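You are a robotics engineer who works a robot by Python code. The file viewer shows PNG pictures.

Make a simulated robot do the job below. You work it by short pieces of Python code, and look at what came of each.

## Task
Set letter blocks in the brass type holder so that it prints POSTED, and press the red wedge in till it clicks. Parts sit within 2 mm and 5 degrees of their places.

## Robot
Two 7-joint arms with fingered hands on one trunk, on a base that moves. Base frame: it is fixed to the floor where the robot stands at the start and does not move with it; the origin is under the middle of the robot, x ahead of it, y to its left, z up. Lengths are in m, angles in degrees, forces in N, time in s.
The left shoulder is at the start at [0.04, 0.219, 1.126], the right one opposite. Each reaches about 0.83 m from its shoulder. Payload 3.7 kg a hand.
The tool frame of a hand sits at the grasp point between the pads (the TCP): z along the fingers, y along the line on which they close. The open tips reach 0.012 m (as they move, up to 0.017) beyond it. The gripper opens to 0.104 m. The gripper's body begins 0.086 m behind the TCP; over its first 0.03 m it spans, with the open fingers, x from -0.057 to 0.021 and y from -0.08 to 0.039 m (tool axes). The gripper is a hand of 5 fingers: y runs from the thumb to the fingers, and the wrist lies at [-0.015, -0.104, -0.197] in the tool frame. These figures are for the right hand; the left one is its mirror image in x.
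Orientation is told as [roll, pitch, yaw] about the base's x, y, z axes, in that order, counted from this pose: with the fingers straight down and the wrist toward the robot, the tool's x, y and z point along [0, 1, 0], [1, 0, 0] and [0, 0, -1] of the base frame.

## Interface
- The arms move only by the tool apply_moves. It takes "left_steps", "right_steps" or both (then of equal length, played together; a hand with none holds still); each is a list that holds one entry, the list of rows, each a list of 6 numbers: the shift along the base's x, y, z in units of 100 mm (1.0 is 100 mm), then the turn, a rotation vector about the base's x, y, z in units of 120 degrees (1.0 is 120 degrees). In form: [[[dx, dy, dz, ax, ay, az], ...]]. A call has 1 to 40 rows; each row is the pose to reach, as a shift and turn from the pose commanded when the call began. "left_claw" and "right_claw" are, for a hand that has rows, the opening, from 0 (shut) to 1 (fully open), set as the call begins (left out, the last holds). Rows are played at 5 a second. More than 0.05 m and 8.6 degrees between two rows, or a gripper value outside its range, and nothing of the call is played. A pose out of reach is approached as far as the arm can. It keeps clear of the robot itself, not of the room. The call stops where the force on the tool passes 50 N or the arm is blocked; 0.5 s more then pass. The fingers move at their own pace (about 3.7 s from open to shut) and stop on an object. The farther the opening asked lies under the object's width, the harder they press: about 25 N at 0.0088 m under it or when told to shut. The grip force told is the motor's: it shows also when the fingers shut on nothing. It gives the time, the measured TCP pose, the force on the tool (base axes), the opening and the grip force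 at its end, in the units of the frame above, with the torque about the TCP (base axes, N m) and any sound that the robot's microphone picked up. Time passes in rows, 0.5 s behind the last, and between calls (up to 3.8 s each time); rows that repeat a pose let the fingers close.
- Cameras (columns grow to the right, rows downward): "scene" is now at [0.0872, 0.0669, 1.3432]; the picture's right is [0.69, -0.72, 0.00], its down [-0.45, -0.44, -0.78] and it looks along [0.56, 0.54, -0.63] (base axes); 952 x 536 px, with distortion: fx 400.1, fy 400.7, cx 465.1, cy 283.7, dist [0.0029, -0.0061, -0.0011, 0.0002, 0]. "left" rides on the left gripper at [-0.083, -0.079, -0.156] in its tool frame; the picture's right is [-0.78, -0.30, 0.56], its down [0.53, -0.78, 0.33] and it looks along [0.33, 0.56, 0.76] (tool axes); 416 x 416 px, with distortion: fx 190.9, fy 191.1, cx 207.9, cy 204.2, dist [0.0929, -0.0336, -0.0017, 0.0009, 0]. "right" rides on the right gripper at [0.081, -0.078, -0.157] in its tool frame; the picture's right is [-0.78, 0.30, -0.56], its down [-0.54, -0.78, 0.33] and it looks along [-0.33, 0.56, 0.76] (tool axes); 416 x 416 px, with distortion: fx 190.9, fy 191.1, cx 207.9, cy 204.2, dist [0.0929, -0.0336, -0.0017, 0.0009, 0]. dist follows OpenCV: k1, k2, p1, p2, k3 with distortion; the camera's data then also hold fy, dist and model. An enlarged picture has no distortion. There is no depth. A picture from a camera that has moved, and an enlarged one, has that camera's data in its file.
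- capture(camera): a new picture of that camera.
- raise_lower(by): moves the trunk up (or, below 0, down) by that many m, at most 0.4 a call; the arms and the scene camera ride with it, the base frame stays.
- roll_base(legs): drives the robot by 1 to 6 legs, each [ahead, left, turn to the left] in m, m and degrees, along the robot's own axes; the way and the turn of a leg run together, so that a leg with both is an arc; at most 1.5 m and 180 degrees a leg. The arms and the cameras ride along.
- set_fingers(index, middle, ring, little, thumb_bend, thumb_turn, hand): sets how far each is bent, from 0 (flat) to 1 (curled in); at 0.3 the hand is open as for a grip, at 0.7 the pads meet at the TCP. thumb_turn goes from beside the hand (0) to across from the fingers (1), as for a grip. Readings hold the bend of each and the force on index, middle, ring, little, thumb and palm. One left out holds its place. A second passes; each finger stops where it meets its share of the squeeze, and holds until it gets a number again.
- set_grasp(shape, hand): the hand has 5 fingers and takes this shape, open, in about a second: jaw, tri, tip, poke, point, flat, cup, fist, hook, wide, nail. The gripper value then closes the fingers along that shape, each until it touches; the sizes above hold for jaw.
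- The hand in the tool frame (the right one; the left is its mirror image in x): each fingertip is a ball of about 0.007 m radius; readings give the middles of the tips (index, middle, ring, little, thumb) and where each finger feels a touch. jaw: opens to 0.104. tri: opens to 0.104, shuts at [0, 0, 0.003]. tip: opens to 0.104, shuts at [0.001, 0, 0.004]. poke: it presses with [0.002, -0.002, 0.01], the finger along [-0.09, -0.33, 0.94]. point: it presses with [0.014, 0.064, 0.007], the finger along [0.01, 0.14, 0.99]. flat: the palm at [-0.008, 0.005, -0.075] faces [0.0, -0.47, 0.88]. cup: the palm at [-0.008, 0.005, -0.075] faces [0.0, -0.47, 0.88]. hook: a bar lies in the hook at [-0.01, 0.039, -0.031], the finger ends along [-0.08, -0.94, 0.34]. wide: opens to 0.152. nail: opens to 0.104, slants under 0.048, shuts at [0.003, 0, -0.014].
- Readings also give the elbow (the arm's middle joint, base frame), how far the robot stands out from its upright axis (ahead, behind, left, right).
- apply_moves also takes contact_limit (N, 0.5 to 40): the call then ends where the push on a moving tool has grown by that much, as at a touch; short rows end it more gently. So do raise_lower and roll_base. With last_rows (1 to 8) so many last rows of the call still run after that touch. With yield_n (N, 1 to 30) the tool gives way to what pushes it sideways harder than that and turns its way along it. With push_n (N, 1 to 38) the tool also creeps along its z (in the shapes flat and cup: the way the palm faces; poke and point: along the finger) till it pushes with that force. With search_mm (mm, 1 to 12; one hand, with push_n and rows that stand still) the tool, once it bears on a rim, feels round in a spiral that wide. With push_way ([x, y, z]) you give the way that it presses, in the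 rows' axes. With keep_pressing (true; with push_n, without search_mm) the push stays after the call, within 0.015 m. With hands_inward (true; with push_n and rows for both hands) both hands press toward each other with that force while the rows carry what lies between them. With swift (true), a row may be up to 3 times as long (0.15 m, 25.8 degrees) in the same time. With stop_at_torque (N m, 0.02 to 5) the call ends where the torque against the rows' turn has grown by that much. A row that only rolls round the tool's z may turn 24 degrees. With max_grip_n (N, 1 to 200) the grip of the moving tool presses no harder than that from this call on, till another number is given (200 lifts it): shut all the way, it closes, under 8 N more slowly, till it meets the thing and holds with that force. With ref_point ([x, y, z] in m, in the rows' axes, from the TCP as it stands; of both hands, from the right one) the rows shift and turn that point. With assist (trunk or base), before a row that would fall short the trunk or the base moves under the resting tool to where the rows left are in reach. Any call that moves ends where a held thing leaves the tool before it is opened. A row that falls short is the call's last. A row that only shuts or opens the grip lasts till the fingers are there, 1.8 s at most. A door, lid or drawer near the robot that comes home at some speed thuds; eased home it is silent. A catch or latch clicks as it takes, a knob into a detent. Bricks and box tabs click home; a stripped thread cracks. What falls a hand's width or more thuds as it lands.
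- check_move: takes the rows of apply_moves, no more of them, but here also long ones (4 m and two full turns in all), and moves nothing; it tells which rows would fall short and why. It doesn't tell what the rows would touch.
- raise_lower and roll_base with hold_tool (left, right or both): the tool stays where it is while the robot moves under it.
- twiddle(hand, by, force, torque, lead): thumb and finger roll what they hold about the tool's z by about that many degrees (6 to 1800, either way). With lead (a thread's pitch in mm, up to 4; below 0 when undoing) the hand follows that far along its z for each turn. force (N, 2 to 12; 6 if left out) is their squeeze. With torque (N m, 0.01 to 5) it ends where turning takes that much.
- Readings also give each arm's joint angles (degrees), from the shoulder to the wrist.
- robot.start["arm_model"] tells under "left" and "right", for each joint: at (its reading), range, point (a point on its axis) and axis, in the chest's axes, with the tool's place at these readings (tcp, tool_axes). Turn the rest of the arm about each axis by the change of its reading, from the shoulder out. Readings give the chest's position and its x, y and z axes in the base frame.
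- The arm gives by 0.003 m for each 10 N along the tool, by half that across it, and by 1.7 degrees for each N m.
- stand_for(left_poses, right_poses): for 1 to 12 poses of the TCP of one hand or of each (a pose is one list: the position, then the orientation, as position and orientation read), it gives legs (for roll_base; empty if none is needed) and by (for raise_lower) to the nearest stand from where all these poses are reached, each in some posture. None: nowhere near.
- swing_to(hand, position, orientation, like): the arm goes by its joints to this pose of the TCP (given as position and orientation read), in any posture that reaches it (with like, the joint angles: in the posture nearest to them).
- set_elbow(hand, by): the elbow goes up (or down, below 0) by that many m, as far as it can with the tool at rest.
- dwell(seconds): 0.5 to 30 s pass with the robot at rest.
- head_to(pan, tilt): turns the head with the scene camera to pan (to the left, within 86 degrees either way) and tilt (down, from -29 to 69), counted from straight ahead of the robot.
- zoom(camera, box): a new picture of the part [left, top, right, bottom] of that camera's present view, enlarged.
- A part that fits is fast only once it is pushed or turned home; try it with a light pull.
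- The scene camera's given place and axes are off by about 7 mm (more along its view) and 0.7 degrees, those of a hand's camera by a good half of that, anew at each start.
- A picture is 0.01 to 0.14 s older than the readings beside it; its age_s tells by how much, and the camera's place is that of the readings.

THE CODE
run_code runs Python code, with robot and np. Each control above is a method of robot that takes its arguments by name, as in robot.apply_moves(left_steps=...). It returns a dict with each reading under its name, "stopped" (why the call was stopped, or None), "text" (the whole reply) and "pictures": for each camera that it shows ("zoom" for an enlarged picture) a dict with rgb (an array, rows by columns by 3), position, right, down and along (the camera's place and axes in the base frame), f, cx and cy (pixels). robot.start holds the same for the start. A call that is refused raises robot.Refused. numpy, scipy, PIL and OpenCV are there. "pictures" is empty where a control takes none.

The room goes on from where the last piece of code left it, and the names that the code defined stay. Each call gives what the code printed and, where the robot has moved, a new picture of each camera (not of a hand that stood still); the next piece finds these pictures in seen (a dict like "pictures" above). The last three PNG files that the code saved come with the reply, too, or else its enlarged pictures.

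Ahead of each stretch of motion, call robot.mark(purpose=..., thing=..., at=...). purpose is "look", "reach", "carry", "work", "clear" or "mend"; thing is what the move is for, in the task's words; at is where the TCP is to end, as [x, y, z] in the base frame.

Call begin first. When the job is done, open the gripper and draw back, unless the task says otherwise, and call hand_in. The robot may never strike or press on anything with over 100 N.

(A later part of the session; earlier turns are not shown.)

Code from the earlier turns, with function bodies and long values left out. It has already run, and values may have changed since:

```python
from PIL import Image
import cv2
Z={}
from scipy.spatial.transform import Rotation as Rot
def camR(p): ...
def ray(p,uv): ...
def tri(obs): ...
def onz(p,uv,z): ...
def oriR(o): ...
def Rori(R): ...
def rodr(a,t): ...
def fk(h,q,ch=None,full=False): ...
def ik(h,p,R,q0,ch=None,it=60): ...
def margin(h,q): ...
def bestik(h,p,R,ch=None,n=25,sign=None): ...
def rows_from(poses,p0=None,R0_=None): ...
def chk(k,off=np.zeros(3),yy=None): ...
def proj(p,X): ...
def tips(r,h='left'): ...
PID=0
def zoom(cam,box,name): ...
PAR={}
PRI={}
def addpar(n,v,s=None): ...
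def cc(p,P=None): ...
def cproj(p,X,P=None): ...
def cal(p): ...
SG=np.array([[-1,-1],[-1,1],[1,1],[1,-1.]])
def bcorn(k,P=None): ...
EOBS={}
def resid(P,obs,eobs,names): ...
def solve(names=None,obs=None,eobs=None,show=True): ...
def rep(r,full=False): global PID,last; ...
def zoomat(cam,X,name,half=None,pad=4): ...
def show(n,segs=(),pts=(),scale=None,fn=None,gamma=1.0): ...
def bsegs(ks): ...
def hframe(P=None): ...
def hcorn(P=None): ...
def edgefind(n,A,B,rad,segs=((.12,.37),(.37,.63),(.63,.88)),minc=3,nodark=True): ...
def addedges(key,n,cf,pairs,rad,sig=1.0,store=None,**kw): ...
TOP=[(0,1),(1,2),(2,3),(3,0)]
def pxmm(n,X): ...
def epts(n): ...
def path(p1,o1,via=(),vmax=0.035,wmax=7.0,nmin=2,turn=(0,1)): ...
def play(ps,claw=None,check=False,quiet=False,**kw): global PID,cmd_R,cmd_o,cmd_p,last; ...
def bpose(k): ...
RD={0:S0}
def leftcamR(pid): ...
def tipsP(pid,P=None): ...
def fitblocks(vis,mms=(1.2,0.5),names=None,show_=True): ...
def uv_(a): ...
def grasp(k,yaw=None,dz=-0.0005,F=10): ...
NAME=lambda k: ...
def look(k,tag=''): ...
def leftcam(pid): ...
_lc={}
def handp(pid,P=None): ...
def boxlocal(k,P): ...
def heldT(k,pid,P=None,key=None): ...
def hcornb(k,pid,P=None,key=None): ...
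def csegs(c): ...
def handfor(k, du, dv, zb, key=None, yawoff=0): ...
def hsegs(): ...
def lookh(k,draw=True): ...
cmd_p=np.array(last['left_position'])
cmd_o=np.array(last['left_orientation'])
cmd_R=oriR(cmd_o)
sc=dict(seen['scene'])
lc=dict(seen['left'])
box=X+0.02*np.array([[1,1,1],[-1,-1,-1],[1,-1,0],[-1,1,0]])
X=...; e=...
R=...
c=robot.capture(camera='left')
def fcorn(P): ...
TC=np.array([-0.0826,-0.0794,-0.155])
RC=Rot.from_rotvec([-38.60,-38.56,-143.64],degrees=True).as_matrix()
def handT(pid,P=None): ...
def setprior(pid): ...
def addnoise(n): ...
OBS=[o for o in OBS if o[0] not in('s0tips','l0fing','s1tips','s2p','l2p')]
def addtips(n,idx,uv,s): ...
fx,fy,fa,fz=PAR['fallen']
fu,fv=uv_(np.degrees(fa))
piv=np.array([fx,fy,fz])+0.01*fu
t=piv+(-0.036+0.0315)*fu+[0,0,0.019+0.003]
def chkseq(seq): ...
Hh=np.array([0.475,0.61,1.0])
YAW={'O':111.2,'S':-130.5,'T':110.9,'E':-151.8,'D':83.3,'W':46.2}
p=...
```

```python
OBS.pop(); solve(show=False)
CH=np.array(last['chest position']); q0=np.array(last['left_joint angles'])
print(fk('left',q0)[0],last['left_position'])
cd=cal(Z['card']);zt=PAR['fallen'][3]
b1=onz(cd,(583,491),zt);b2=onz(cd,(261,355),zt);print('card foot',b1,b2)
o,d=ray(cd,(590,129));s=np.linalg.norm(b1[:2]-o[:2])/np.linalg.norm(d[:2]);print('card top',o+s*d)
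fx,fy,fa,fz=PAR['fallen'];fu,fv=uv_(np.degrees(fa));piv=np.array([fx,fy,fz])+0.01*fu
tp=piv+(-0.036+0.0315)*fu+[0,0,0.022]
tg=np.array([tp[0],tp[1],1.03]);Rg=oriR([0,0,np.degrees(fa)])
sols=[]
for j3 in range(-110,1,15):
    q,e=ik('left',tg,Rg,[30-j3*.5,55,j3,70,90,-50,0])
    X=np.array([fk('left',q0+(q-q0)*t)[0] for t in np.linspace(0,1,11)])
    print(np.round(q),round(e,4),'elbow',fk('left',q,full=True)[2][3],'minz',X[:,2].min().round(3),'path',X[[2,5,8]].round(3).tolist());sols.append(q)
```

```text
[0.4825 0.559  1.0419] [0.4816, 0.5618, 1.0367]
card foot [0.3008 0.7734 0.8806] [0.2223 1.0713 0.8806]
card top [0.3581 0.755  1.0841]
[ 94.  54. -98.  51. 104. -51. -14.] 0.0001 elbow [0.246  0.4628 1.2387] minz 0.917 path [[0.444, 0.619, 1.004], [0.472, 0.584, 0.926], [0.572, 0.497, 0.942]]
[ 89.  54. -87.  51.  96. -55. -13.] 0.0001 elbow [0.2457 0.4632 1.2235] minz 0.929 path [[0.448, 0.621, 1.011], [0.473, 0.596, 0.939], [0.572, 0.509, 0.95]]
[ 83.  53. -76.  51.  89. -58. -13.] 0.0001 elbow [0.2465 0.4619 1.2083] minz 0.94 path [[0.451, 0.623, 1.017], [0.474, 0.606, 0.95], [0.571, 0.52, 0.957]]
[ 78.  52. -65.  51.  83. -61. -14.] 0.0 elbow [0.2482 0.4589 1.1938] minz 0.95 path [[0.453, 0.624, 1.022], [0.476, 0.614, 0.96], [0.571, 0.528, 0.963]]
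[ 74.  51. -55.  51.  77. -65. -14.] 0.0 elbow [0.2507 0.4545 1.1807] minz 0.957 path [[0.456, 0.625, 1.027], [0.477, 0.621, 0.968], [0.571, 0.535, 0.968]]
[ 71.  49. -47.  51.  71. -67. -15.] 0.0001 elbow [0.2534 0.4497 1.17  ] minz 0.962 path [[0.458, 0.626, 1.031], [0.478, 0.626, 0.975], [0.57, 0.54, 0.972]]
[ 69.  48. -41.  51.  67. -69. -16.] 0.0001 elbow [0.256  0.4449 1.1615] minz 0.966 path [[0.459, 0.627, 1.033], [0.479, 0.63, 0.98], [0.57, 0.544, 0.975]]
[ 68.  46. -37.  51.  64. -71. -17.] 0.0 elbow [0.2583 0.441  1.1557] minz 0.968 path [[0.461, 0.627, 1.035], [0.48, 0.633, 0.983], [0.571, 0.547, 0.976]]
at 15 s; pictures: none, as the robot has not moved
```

```python
def play(ps,claw=None,check=False,**kw):
    global cmd_p,cmd_R,cmd_o
    rows=rows_from([(p,oriR(o)) for p,o in ps])
    if check:
        t=robot.check_move(left_steps=[rows])['text'].split('\n')[0]; print(len(rows),'rows:',t)
        if check=='only' or not t.startswith('every row'): return None
    if claw is not None: kw['left_claw']=float(claw)
    r=robot.apply_moves(left_steps=[rows],**kw)
    if 'commanded pose is now the measured' in r['text']: cmd_p=np.array(r['left_position']);cmd_o=np.array(r['left_orientation'],float)
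    else: cmd_p=np.array(ps[-1][0],float);cmd_o=np.array(ps[-1][1],float)
    cmd_R=oriR(cmd_o); rep(r); RD[PID]=r; return r
robot.mark(purpose='mend',thing='fallen letter block P',at=[float(x) for x in tp])
r=play(path(np.array([0.53,0.52,1.16]),[0,0,4]),claw=0.45,check=True)
q0=np.array(last['left_joint angles']); tg=np.array([tp[0],tp[1],1.06])
qt,e=ik('left',tg,Rg,[74,51,-55,51,77,-65,-14])
X=np.array([fk('left',q0+(qt-q0)*t)[0] for t in np.linspace(0,1,11)]);print(np.round(qt),X)
if X[:,2].min()>1.01:
    try:
        r=robot.swing_to(hand='left',position=[float(x) for x in tg],orientation=[0,0,float(np.degrees(fa))],like=[float(x) for x in qt])
        cmd_p=tg.copy();cmd_o=np.array([0,0,np.degrees(fa)]);cmd_R=oriR(cmd_o);rep(r);RD[PID]=r
    except robot.Refused as ex: print('refused',ex)
```

```text
6 rows: every row is in reach
pid 6 stopped: None | cmd [0.53 0.52 1.16] [0. 0. 4.]
   clock 16.6
   left_position [0.5318, 0.5182, 1.1617]
   left_orientation [-0.1, 0.4, 4.0]
   left_contact_force [0.4, 0.1, -0.9]
   left_torque [-0.02, 0.0, 0.02]
   left_width 0.0455
   left_grip_force 0.1
   left_shape tip
   left_bend [0.52, 0.93, 0.95, 0.96, 0.53, 1.0]
   left_finger forces [0.0, 0.0, 0.1, 0.0, 0.1, 0.0]
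   left_fingertips [[-0.0002, 0.0298, 0.0043], [0.0081, -0.0029, -0.0478], [0.0248, -0.0075, -0.0546], [0.0365, -0.0088, -0.0621], [0.0002, -0.0307, 0.0031]]
   left_joint angles [-28.1, 119.2, 22.5, 75.0, 115.7, -51.8, 1.8]
   left_elbow [0.1334, 0.4915, 1.3565]
   left joints allow a turn about the tool's z of [60.0, -120.0]
   robot x, y, heading [-0.0015, -0.0001, -0.1]
   chest position [0.0027, 0.0027, 1.2253]
[ 78.  50. -55.  51.  76. -68. -14.] [[0.531  0.5164 1.1662]
 [0.4949 0.5883 1.1693]
 [0.4611 0.6397 1.1519]
 [0.4381 0.6694 1.1189]
 [0.4314 0.6778 1.0783]
 [0.4425 0.667  1.0389]
 [0.4695 0.6406 1.0086]
 [0.5079 0.6029 0.9932]
 [0.5523 0.5587 0.9962]
 [0.5974 0.5124 1.0186]
 [0.6386 0.4679 1.06  ]]
at 17 s; pictures: scene, left
```

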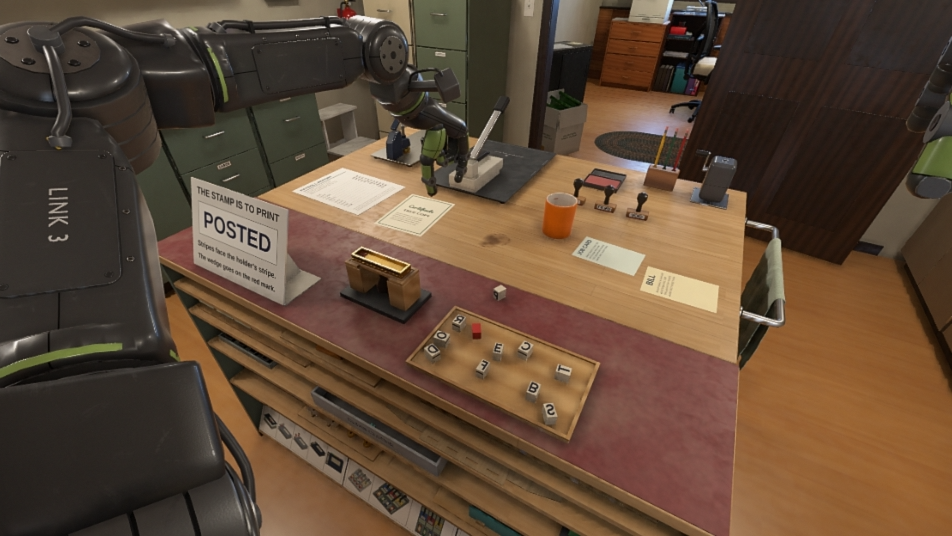

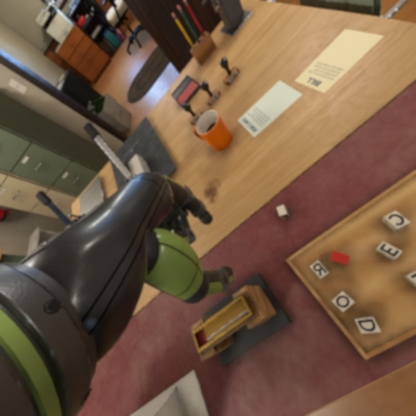

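```python
zoomat('left',hcorn(),'l6h',pad=5);addnoise('l6h')
C=hcorn();zoomat('left',C[[0,3,4,7]],'l6hr',pad=5);zoomat('left',C[[1,2,5,6]],'l6hl',pad=5)
zoomat('left',np.vstack([bcorn(k) for k in 'OD']),'l6a');zoomat('left',np.vstack([bcorn(k) for k in 'WE']),'l6b')
fitblocks({'l6a':'OD','l6b':'WE'},mms=(2,1,.5),names=['n_left_6'],show_=False)
show('l6h',hsegs());show('l6hr');show('l6hl')
for zz,xx in ((1.12,tp[0]),(1.15,tp[0]),(1.15,0.6)):
  for seed in ([74,51,-55,51,77,-65,-14],[60,46,-25,51,55,-75,-17]):
    tg=np.array([xx,tp[1],zz]);qt,e=ik('left',tg,Rg,seed)
    X=np.array([fk('left',q0+(qt-q0)*t)[0] for t in np.linspace(0,1,11)]);print(zz,np.round(qt),X[:,2].min(),X[:,1].max())
```

```text
1.12 [ 86.  49. -55.  47.  75. -75. -14.] 1.0191781728743856 0.6799260324047252
1.12 [ 77.  42. -27.  47.  54. -84. -19.] 1.029895131526554 0.6915415744171184
1.15 [ 90.  47. -55.  44.  74. -78. -15.] 1.0296928872945834 0.6834061566889152
1.15 [ 82.  41. -28.  44.  53. -86. -20.] 1.040736724317222 0.6964954527112287
1.15 [ 85.  56. -54.  60.  76. -79.  -8.] 1.0598896081362756 0.6546008764805026
1.15 [ 74.  47. -24.  60.  56. -91. -13.] 1.0659377701594073 0.6611413073783178
at 17 s; pictures: l6h.png, l6hr.png, l6hl.png
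```

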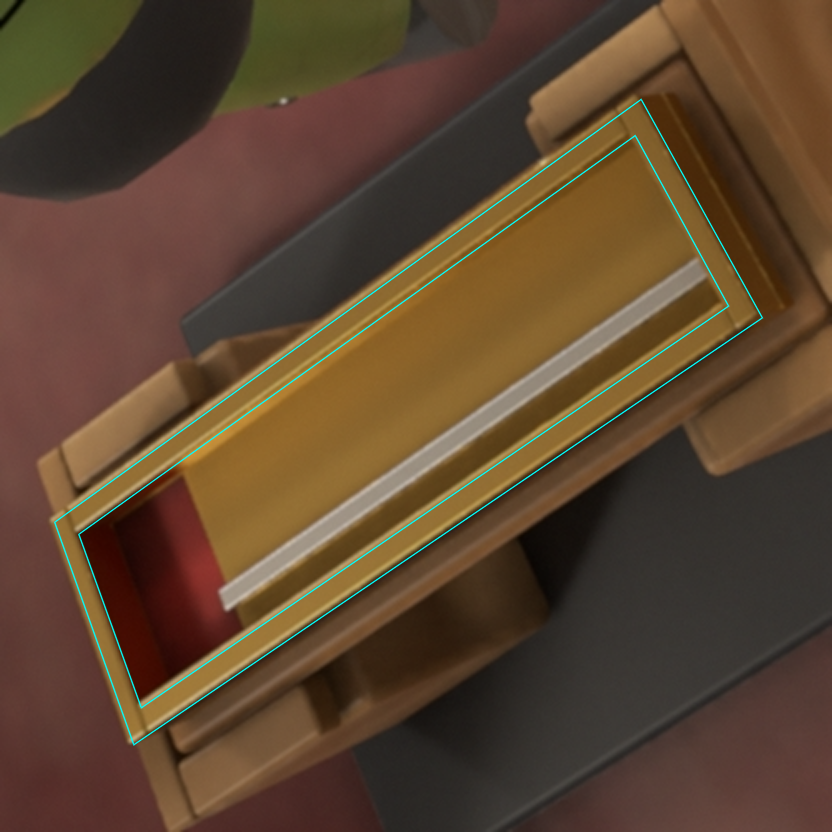

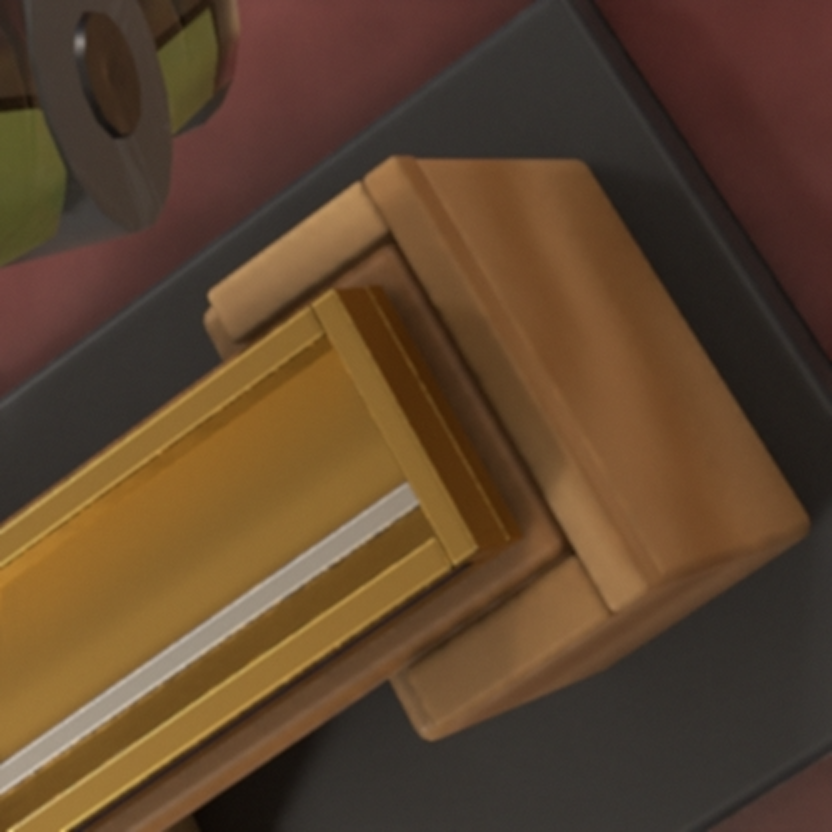

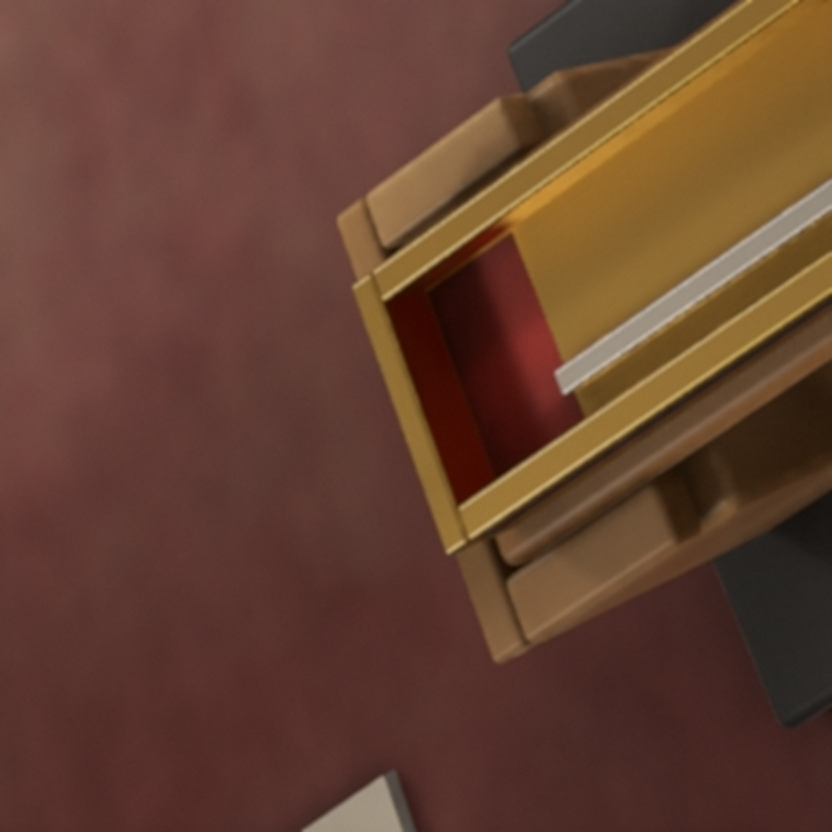

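```python
OBS.append(('l6hr',lambda P:hcorn(P)[[0,3,4,7]],np.array([(478,553),(334,288),(438,538),(326,335)])/2-.25,1))
OBS.append(('l6hl',lambda P:hcorn(P)[[1,2,5,6]],np.array([(448,556),(352,286),(458,508),(384,303)])/2-.25,1))
solve(show=False);print(PAR['hold'],PAR['hdim'],PAR['fallen'],PAR['blk'],PAR['cam_left'],handp(6))
tg=np.array([0.6,tp[1],1.15]);qt,e=ik('left',tg,Rg,[74,51,-55,51,77,-65,-14])
try:
    r=robot.swing_to(hand='left',position=[float(x) for x in tg],orientation=[0,0,float(np.degrees(fa))],like=[float(x) for x in qt])
    cmd_p=tg.copy();cmd_o=np.array([0,0,np.degrees(fa)]);cmd_R=oriR(cmd_o);rep(r);RD[PID]=r
except robot.Refused as ex: print('refused',ex)
```

```text
[0.4651 0.6451 0.2418 0.9786] [0.0323 0.1257 0.0248 0.1179 0.0097] [ 0.6332  0.4688 -0.142   0.8809] [0.024  0.9108 0.02  ] [-0.0061 -0.0056 -0.0034 -0.0092 -0.0006  0.0013] [0.5317 0.5183 1.1602]
pid 7 stopped: None | cmd [0.6    0.4679 1.15  ] [ 0.      0.     -8.1228]
   clock 20.9
   left_position [0.5992, 0.4684, 1.1486]
   left_orientation [0.1, 0.0, -8.2]
   left_contact_force [0.4, 1.0, 0.7]
   left_torque [0.03, -0.02, -0.02]
   left_width 0.0455
   left_grip_force 0.0
   left_shape tip
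   left_bend [0.52, 0.93, 0.95, 0.96, 0.53, 1.0]
   left_finger forces [0.0, 0.0, 0.1, 0.0, 0.0, 0.0]
   left_fingertips [[-0.0002, 0.0298, 0.0043], [0.0081, -0.0029, -0.0478], [0.0248, -0.0075, -0.0546], [0.0365, -0.0088, -0.0621], [0.0002, -0.0307, 0.0031]]
   left_joint angles [84.5, 55.6, -51.3, 61.2, 74.1, -80.9, -8.1]
   left_elbow [0.2351, 0.4719, 1.2232]
   robot x, y, heading [-0.0015, -0.0001, -0.1]
   chest position [0.0031, 0.0032, 1.226]
at 21 s; pictures: scene, left
```

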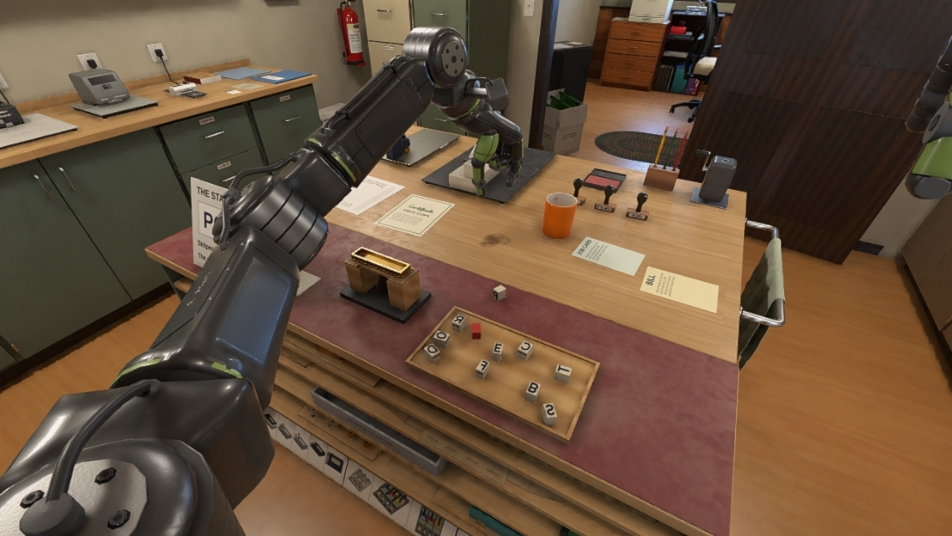

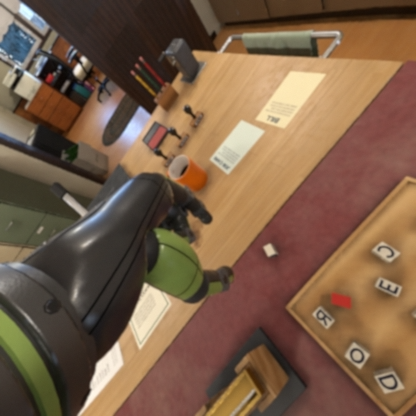

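```python
fx,fy,fa,fz=PAR['fallen'];fu,fv=uv_(np.degrees(fa));piv=np.array([fx,fy,fz])+0.01*fu
tp=piv+(-0.037+0.0312)*fu+[0,0,0.022]
for k in 'OSTEDW':
    p,_=bpose(k);y=YAW[k]
    print(k,chkseq([(tp+[0,0,.08],-8),(tp,-8),(tp+[0,0,.1],-8),(Hh+[0,0,.04],14),(Hh,14),(Hh+[0,0,.04],14),((Hh+p)/2+[0,0,.08],(14+y)/2),(p+[0,0,.06],y),(p,y),(p+[0,0,.06],y),((Hh+p)/2+[0,0,.08],(14+y)/2),(Hh+[0,0,.04],14),(Hh,14)]))
o=np.array([0,0,np.degrees(fa)])
ps=path(tp+[0,0,0.03],o,via=[tp+[0,0,0.18],tp+[0,0,0.1]],vmax=0.03)+[(tp+[0,0,d],o) for d in (0.021,0.013,0.006,0.002,0,0)]
r=play(ps,check=True)
T=tips(last);X=np.vstack([T[[0,4]],fcorn(PAR)])
zoomat('scene',X,'s8',pad=8);zoomat('left',X,'l8',pad=12);addnoise('s8');addnoise('l8')
p,R=handT(8);T=p+np.array(last['left_fingertips'])@R.T
for n in ('s8','l8'): show(n,csegs(fcorn(PAR)),cproj(Z[n],T[[0,4]]),gamma=.8)
```

```text
O every row is in reach
S every row is in reach
T every row is in reach
E every row is in reach
D every row is in reach
W every row is in reach
17 rows: every row is in reach
pid 8 stopped: None | cmd [0.6374 0.4682 0.9029] [ 0.      0.     -8.1358]
   clock 24.5
   left_position [0.6383, 0.4672, 0.9023]
   left_orientation [0.0, -0.1, -8.2]
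   left_contact_force [0.4, 0.2, -1.4]
   left_torque [-0.03, -0.02, -0.01]
   left_width 0.0455
   left_grip_force 0.0
   left_shape tip
   left_bend [0.52, 0.93, 0.95, 0.96, 0.53, 1.0]
   left_finger forces [0.0, 0.0, 0.0, 0.0, 0.0, 0.1]
   left_fingertips [[-0.0002, 0.0298, 0.0043], [0.0081, -0.0029, -0.0478], [0.0248, -0.0075, -0.0546], [0.0365, -0.0088, -0.0621], [0.0002, -0.0307, 0.0031]]
   left_joint angles [60.7, 46.6, -51.3, 45.2, 76.4, -51.7, -20.0]
   left_elbow [0.2471, 0.4381, 1.1291]
   left joints allow a turn about the tool's z of [10.0, -90.0]
   robot x, y, heading [-0.0015, -0.0001, -0.1]
   chest position [0.0032, 0.0032, 1.2262]
at 24 s; pictures: scene, left, s8.png, l8.png
```

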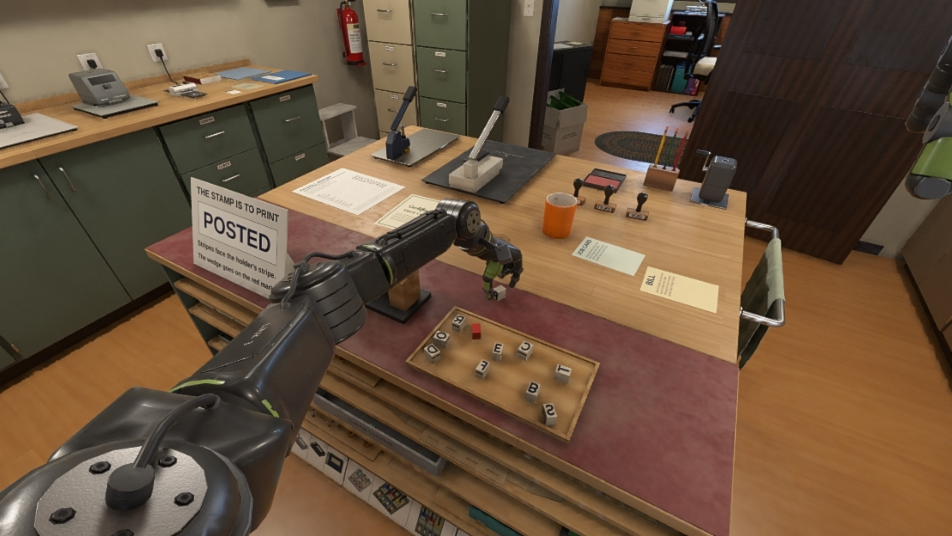

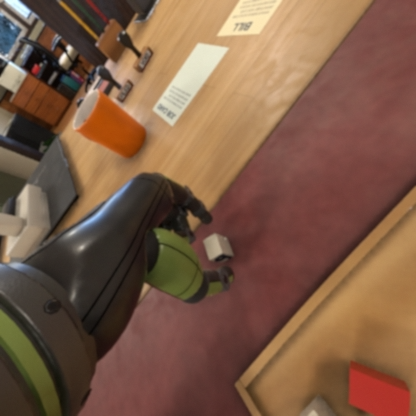

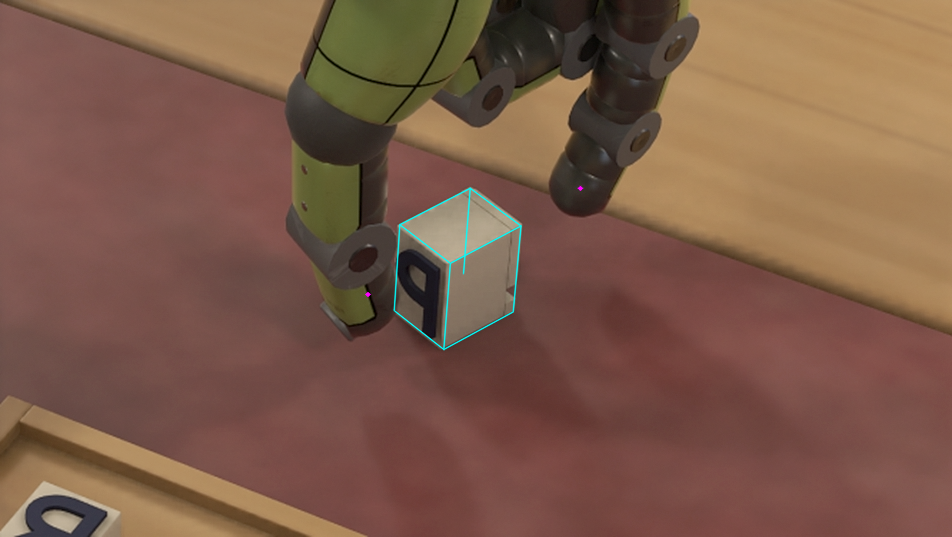

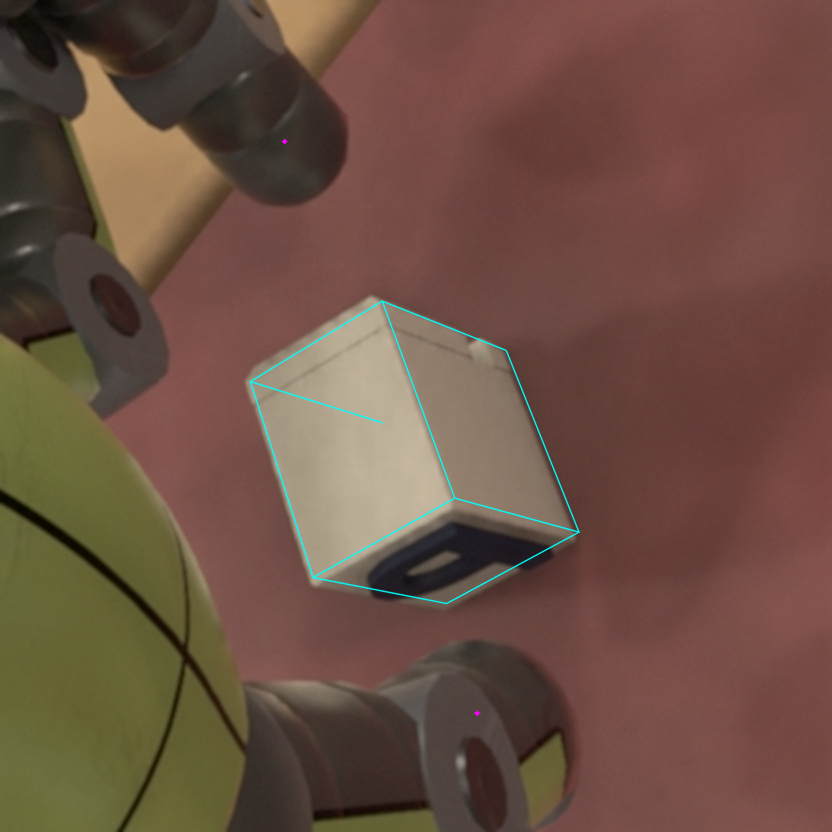

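```python
def fcorn(P):
    x,y,a,z=P['fallen'];u=np.array([np.cos(a),np.sin(a),0]);v=np.array([-np.sin(a),np.cos(a),0])
    T=np.array([x,y,z+0.024])+SG[:,:1]*P['blk'][2]/2*u+SG[:,1:]*.008*v; return np.vstack([T,T-[0,0,.024]])
OBS.append(('l8',lambda P:fcorn(P)[[0,1,2,3,4,7]],np.array([(450,504),(313,586),(244,374),(374,294),(575,538),(499,343)])/2-.25,1))
OBS.append(('s8',lambda P:fcorn(P)[[0,1,2,3,4,7]],np.array([(450,264),(399,225),(472,187),(522,225),(444,349),(515,311)],float),2))
addtips('l8',[0,4],[(283/2,142/2),(487/2,730/2)],4);addtips('s8',[0],[(581,185)],3)
solve(show=False);print(PAR['fallen'],PAR['blk'],PAR['cam_left'],handp(8))
fx,fy,fa,fz=PAR['fallen'];fu,fv=uv_(np.degrees(fa));HB=PAR['blk'][2];piv=np.array([fx,fy,fz])+HB/2*fu
p,R=handT(8);th=p+R@np.array([0,-0.0318,0.0033]);rel=np.array([(th-piv)@fu,(th-piv)@fv,(th-piv)[2]]);print('thumb rel',rel)
ps=[];o=np.array([0,0,np.degrees(fa)]);rr=0.008;h0=0.0195
pts=[(rel[0]+.003,h0-.001),(-HB-rr-.002,h0-.001)]
for d in range(0,54,4):
    a=np.radians(d);x=-HB-rr;h=h0-rr*a*0.8; pts.append((x*np.cos(a)+h*np.sin(a),-x*np.sin(a)+h*np.cos(a)))
print(np.array(pts)*1000)
for x,z in pts: ps.append((cmd_p+(piv+x*fu+[0,0,z]-th),o))
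robot.mark(purpose='mend',thing='fallen letter block P',at=[float(x) for x in ps[-1][0]])
r=play(ps,contact_limit=5)
T=tips(last);X=np.vstack([T[[0,4]],fcorn(PAR),fcorn(PAR)+0.025*fu])
zoomat('scene',X,'s9',pad=8);zoomat('left',X,'l9',pad=8);addnoise('s9');addnoise('l9')
show('s9',gamma=.8);show('l9',gamma=.8);
```

```text
[ 0.6342  0.4692 -0.137   0.88  ] [0.024  0.9103 0.0214] [-0.0062 -0.0058 -0.0031 -0.0095 -0.0007  0.0006] [0.6381 0.4672 0.9025]
thumb rel [-0.0384 -0.0013  0.0191]
[[-35.3561  18.5   ]
 [-31.373   18.5   ]
 [-29.373   19.5   ]
 [-27.9724  21.0557]
 [-26.4977  22.5133]
 [-24.9556  23.8698]
 [-23.3529  25.1229]
 [-21.6963  26.2709]
 [-19.9926  27.3122]
 [-18.2485  28.2458]
 [-16.4705  29.071 ]
 [-14.6651  29.7876]
 [-12.8387  30.3958]
 [-10.9975  30.8959]
 [ -9.1476  31.2888]
 [ -7.2948  31.5756]]
pid 9 stopped: None | cmd [0.6683 0.4652 0.9154] [ 0.      0.     -7.8521]
   clock 28.6
   left_position [0.668, 0.4657, 0.9149]
   left_orientation [0.0, 0.0, -8.2]
   left_contact_force [0.1, -0.1, -0.4]
   left_torque [0.03, -0.02, 0.01]
   left_width 0.0455
   left_grip_force 0.0
   left_shape tip
   left_bend [0.52, 0.93, 0.95, 0.96, 0.53, 1.0]
   left_finger forces [0.1, 0.0, 0.0, 0.0, 0.0, 0.0]
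   left_fingertips [[-0.0002, 0.0298, 0.0043], [0.0081, -0.0029, -0.0478], [0.0248, -0.0075, -0.0546], [0.0365, -0.0088, -0.0621], [0.0001, -0.0317, 0.0029]]
   left_joint angles [68.3, 38.1, -50.6, 28.6, 76.6, -52.9, -28.8]
   left_elbow [0.2855, 0.4036, 1.1423]
   left joints allow a turn about the tool's z of [0.0, -80.0]
   robot x, y, heading [-0.0015, -0.0001, -0.1]
   chest position [0.0034, 0.003, 1.2262]
at 29 s; pictures: scene, left, s9.png, l9.png
```

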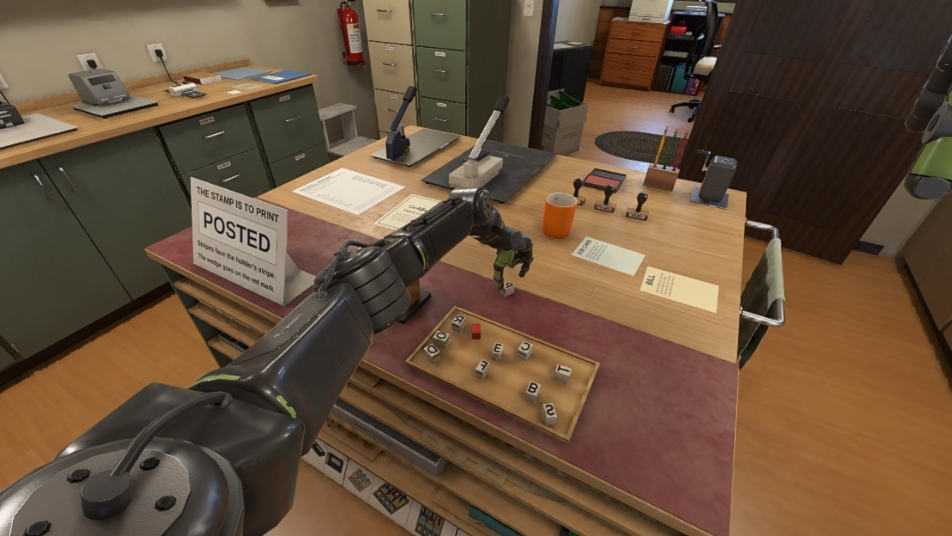

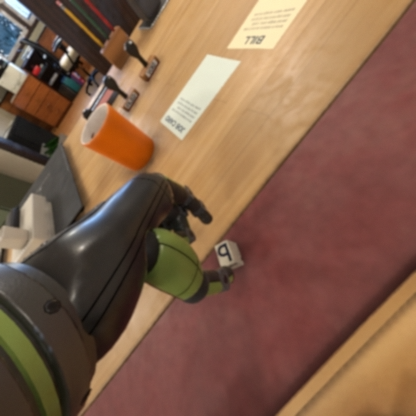

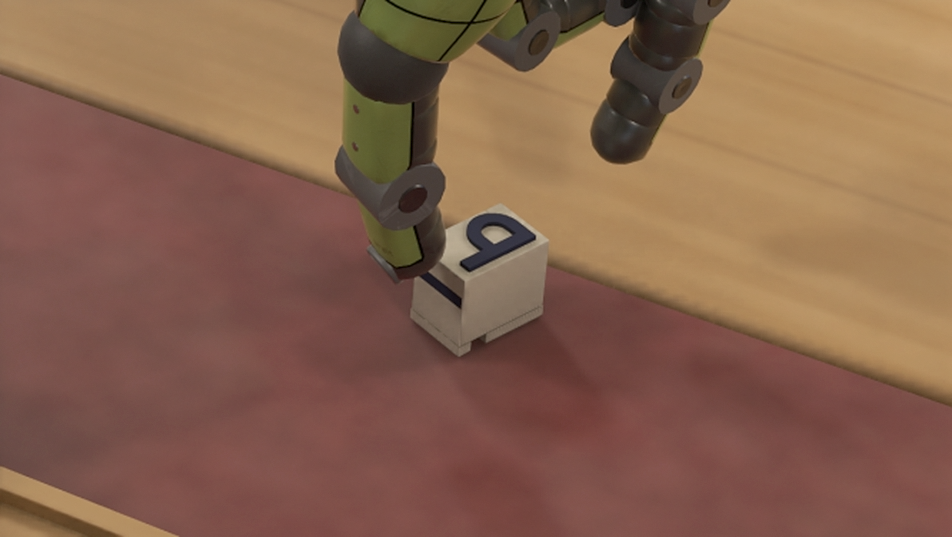

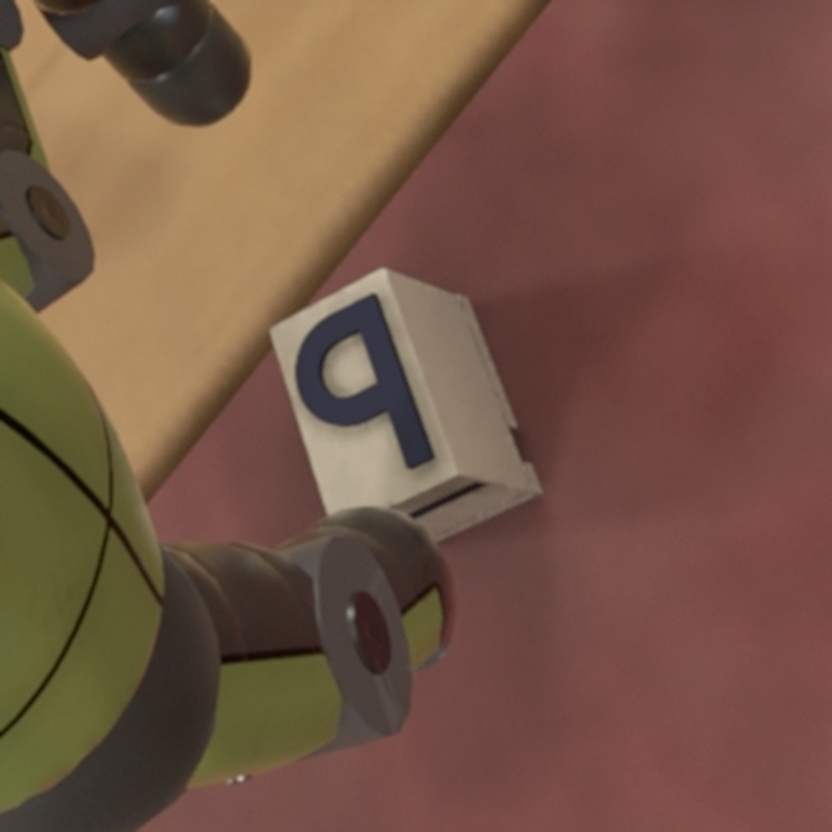

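```python
def boxlocal(k,P):
    w=P['b_'+k][3]; L,zt,H=P['blk']
    if k=='W': L=P['wdg'][0]; H=H-(zt-P['wdg'][1])
    T=np.c_[SG[:,0]*L/2,SG[:,1]*w/2,np.zeros(4)]; return np.vstack([T,T-[0,0,H]])
def BH(k): return -boxlocal(k,PAR)[4,2]
addpar('P2',[*(piv+0.012*fu)[:2],fa])
def p2corn(P):
    x,y,a=P['P2']; return np.array([x,y,P['fallen'][3]+P['blk'][2]])+boxlocal('P',P)@cv2.Rodrigues(np.array([0,0,a]))[0].T
OBS.append(('l9',lambda P:p2corn(P)[[0,3,2,4,7]],np.array([(458,475),(385,267),(269,329),(543,492),(468,297)])/2-.25,1))
OBS.append(('s9',lambda P:p2corn(P)[[0,2,3,4,7,5]],np.array([(466,281),(501,204),(549,241),(460,358),(543,314),(410,320)],float),1.5))
addtips('l9',[0],[(196/2,71/2)],4);addtips('s9',[0],[(621,134)],3)
solve(show=False);print(PAR['P2'],PAR['blk'],handp(9),p2corn(PAR)[0])
c=p2corn(PAR)[:4].mean(0);a=np.degrees(PAR['P2'][2]);u,v=uv_(a)
tgt=c+0.0012*u+0.0005*v+[0,0,-0.0033]
t=cmd_p+tgt-handp(9);o=np.array([0,0,a])+(cmd_o-Rori(handT(9)[1]))*0.5
robot.mark(purpose='mend',thing='fallen letter block P',at=[float(x) for x in tgt])
r=play(path(t,o,via=[t+[0,0,0.016]],vmax=0.006,nmin=4)+[(t,o)])
print('target',tgt)
zoomat('left',p2corn(PAR),'l10',pad=14);addnoise('l10')
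for mm in (2,1,.5):
    addedges('P2','l10',p2corn,TOP,mm*pxmm('l10',c));solve(['n_left_10'],[],[EOBS[('P2','l10')]],show=False)
d=handp(10)-tgt;print('err u,v,z',d@u,d@v,d[2],Rori(handT(10)[1]),a)
show('l10',csegs(p2corn(PAR)),epts('l10'));
```

```text
[ 0.6576  0.4659 -0.1718] [0.024  0.9103 0.0213] [0.6689 0.4653 0.9149] [0.6444 0.46   0.9014]
pid 10 stopped: None | cmd [0.6583 0.466  0.8986] [-0.0221  0.0071 -9.6893]
   clock 30.1
   left_position [0.6577, 0.4657, 0.8988]
   left_orientation [-0.1, 0.2, -9.6]
   left_contact_force [-0.3, 0.2, 0.2]
   left_torque [-0.02, 0.05, 0.01]
   left_width 0.0455
   left_grip_force 0.0
   left_shape tip
   left_bend [0.52, 0.93, 0.95, 0.96, 0.53, 1.0]
   left_finger forces [0.1, 0.1, 0.0, 0.0, 0.1, 0.2]
   left_fingertips [[-0.0002, 0.0298, 0.0043], [0.0081, -0.0029, -0.0478], [0.0248, -0.0075, -0.0546], [0.0365, -0.0088, -0.0621], [0.0001, -0.0317, 0.0029]]
   left_joint angles [65.3, 39.5, -49.6, 31.2, 77.6, -52.3, -30.1]
   left_elbow [0.2775, 0.4085, 1.1313]
   left joints allow a turn about the tool's z of [0.0, -80.0]
   robot x, y, heading [-0.0015, -0.0001, -0.1]
   chest position [0.0034, 0.0031, 1.2262]
target [0.6589 0.4662 0.8981]
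err u,v,z -0.0002909873554720385 -0.0004928118704075704 0.00030027236566165794 [-0.0735  0.1839 -9.5435] -9.844563848057524
at 30 s; pictures: scene, left, l10.png
```

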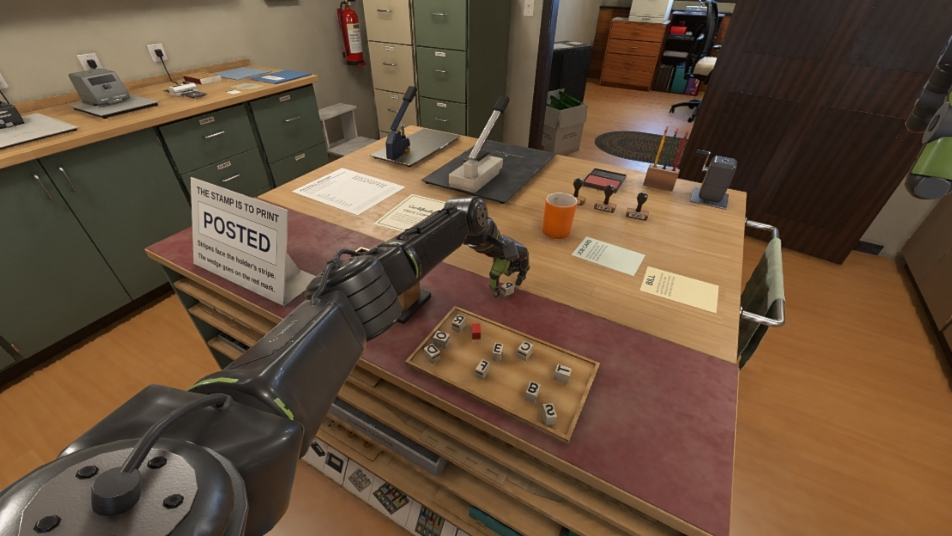

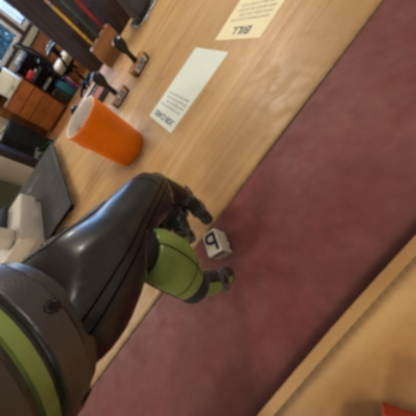

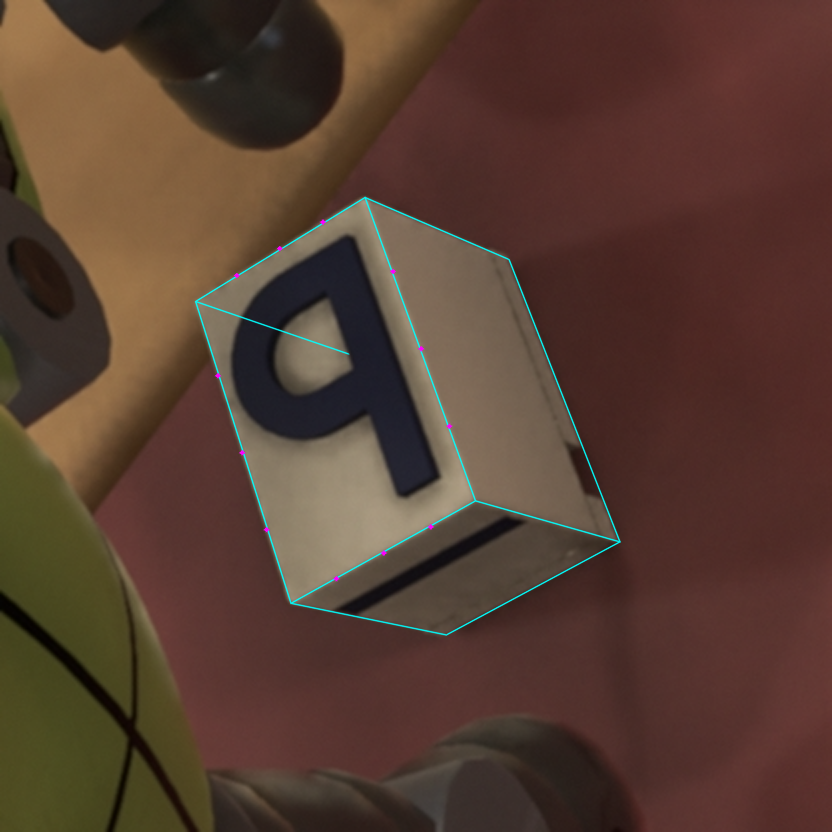

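```python
r=play([(cmd_p,cmd_o)]*4,claw=0,max_grip_n=5)
def heldedges(key,n,cf,mm,spec,store,sig=1.0):
    C=cf(PAR);ia=[];ib=[];uv=[];rad=max(1.5,mm*pxmm(n,C[0]))
    for (i,j),segs in spec:
        for q in edgefind(n,C[i],C[j],rad,segs=segs,minc=1.5): ia.append(i);ib.append(j);uv.append(q)
    def f(P): C=cf(P); return C[ia],C[ib]
    if uv: store[(key,n)]=(n,f,np.array(uv),sig)
    return uv
S3=((.1,.35),(.35,.6),(.6,.85))
LSPEC=[((2,1),((.05,.2),(.45,.6),(.6,.75))),((3,0),((.1,.35),(.35,.6),(.6,.85))),((3,2),((.04,.2),(.8,.96))),((3,7),((.25,.5),(.5,.8))),((7,4),((.05,.3),(.3,.6),(.86,.97))),((0,4),((.55,.8),))]
def fitheld(k,n,mms=(2,1,.5),extra=None):
    pid=Z[n]['pid'];st={}
    for mm in mms:
        uv=heldedges(k,n,lambda P:hcornb(k,pid,P),mm,LSPEC,st);solve(['h_'+k],[],list(st.values()),show=False)
    h=PAR['h_'+k];print('held',k,'u,v,z mm',h[:3]*1000,'rot deg',np.degrees(h[3:]),'rms',np.sqrt(np.mean(resid(PAR,[],list(st.values()),[])**2)));return uv,st
addpar('h_P',[-0.0012,0,0.003,0,0,0],[.002,.001,.001,.1,.1,.1])
n='l%d'%PID;zoomat('left',p2corn(PAR),n,pad=12);addnoise(n)
uv,st=fitheld('P',n);show(n,csegs(hcornb('P',PID)),uv)
n='s%d'%PID;zoomat('scene',p2corn(PAR),n,pad=8);show(n,csegs(hcornb('P',PID)));
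```

```text
pid 11 stopped: None | cmd [0.6583 0.466  0.8986] [-0.0221  0.0071 -9.6893]
   clock 32.1
   left_position [0.6578, 0.4656, 0.8989]
   left_orientation [-0.1, 0.2, -9.6]
   left_contact_force [0.1, -0.4, 0.0]
   left_mean force [0.06, 0.0, 0.07]
   left_torque [-0.01, -0.02, -0.02]
   left_width 0.0222
   left_grip_force 4.4
   left_shape tip
   left_bend [0.61, 0.98, 0.99, 1.0, 0.63, 1.0]
   left_finger forces [4.3, 0.0, 0.1, 0.0, 4.3, 0.0]
   left_fingertips [[0.0006, 0.0192, 0.0037], [0.0079, -0.003, -0.0546], [0.0248, -0.0069, -0.0625], [0.0357, -0.0073, -0.0678], [0.0002, -0.016, 0.0032]]
   left_touch [[-0.0008, 0.0141, 0.0034], None, None, None, [0.0001, -0.0091, 0.0028]]
   left_joint angles [65.3, 39.5, -49.6, 31.3, 77.6, -52.3, -30.1]
   left_elbow [0.2775, 0.4085, 1.1313]
   left joints allow a turn about the tool's z of [0.0, -80.0]
   robot x, y, heading [-0.0015, -0.0001, -0.1]
   chest position [0.0033, 0.003, 1.2262]
held P u,v,z mm [0.1574 0.1515 2.9533] rot deg [ 0.2423 -6.3523 -3.4574] rms 1.5577676079311562
at 32 s; pictures: scene, left, l11.png, s11.png
```

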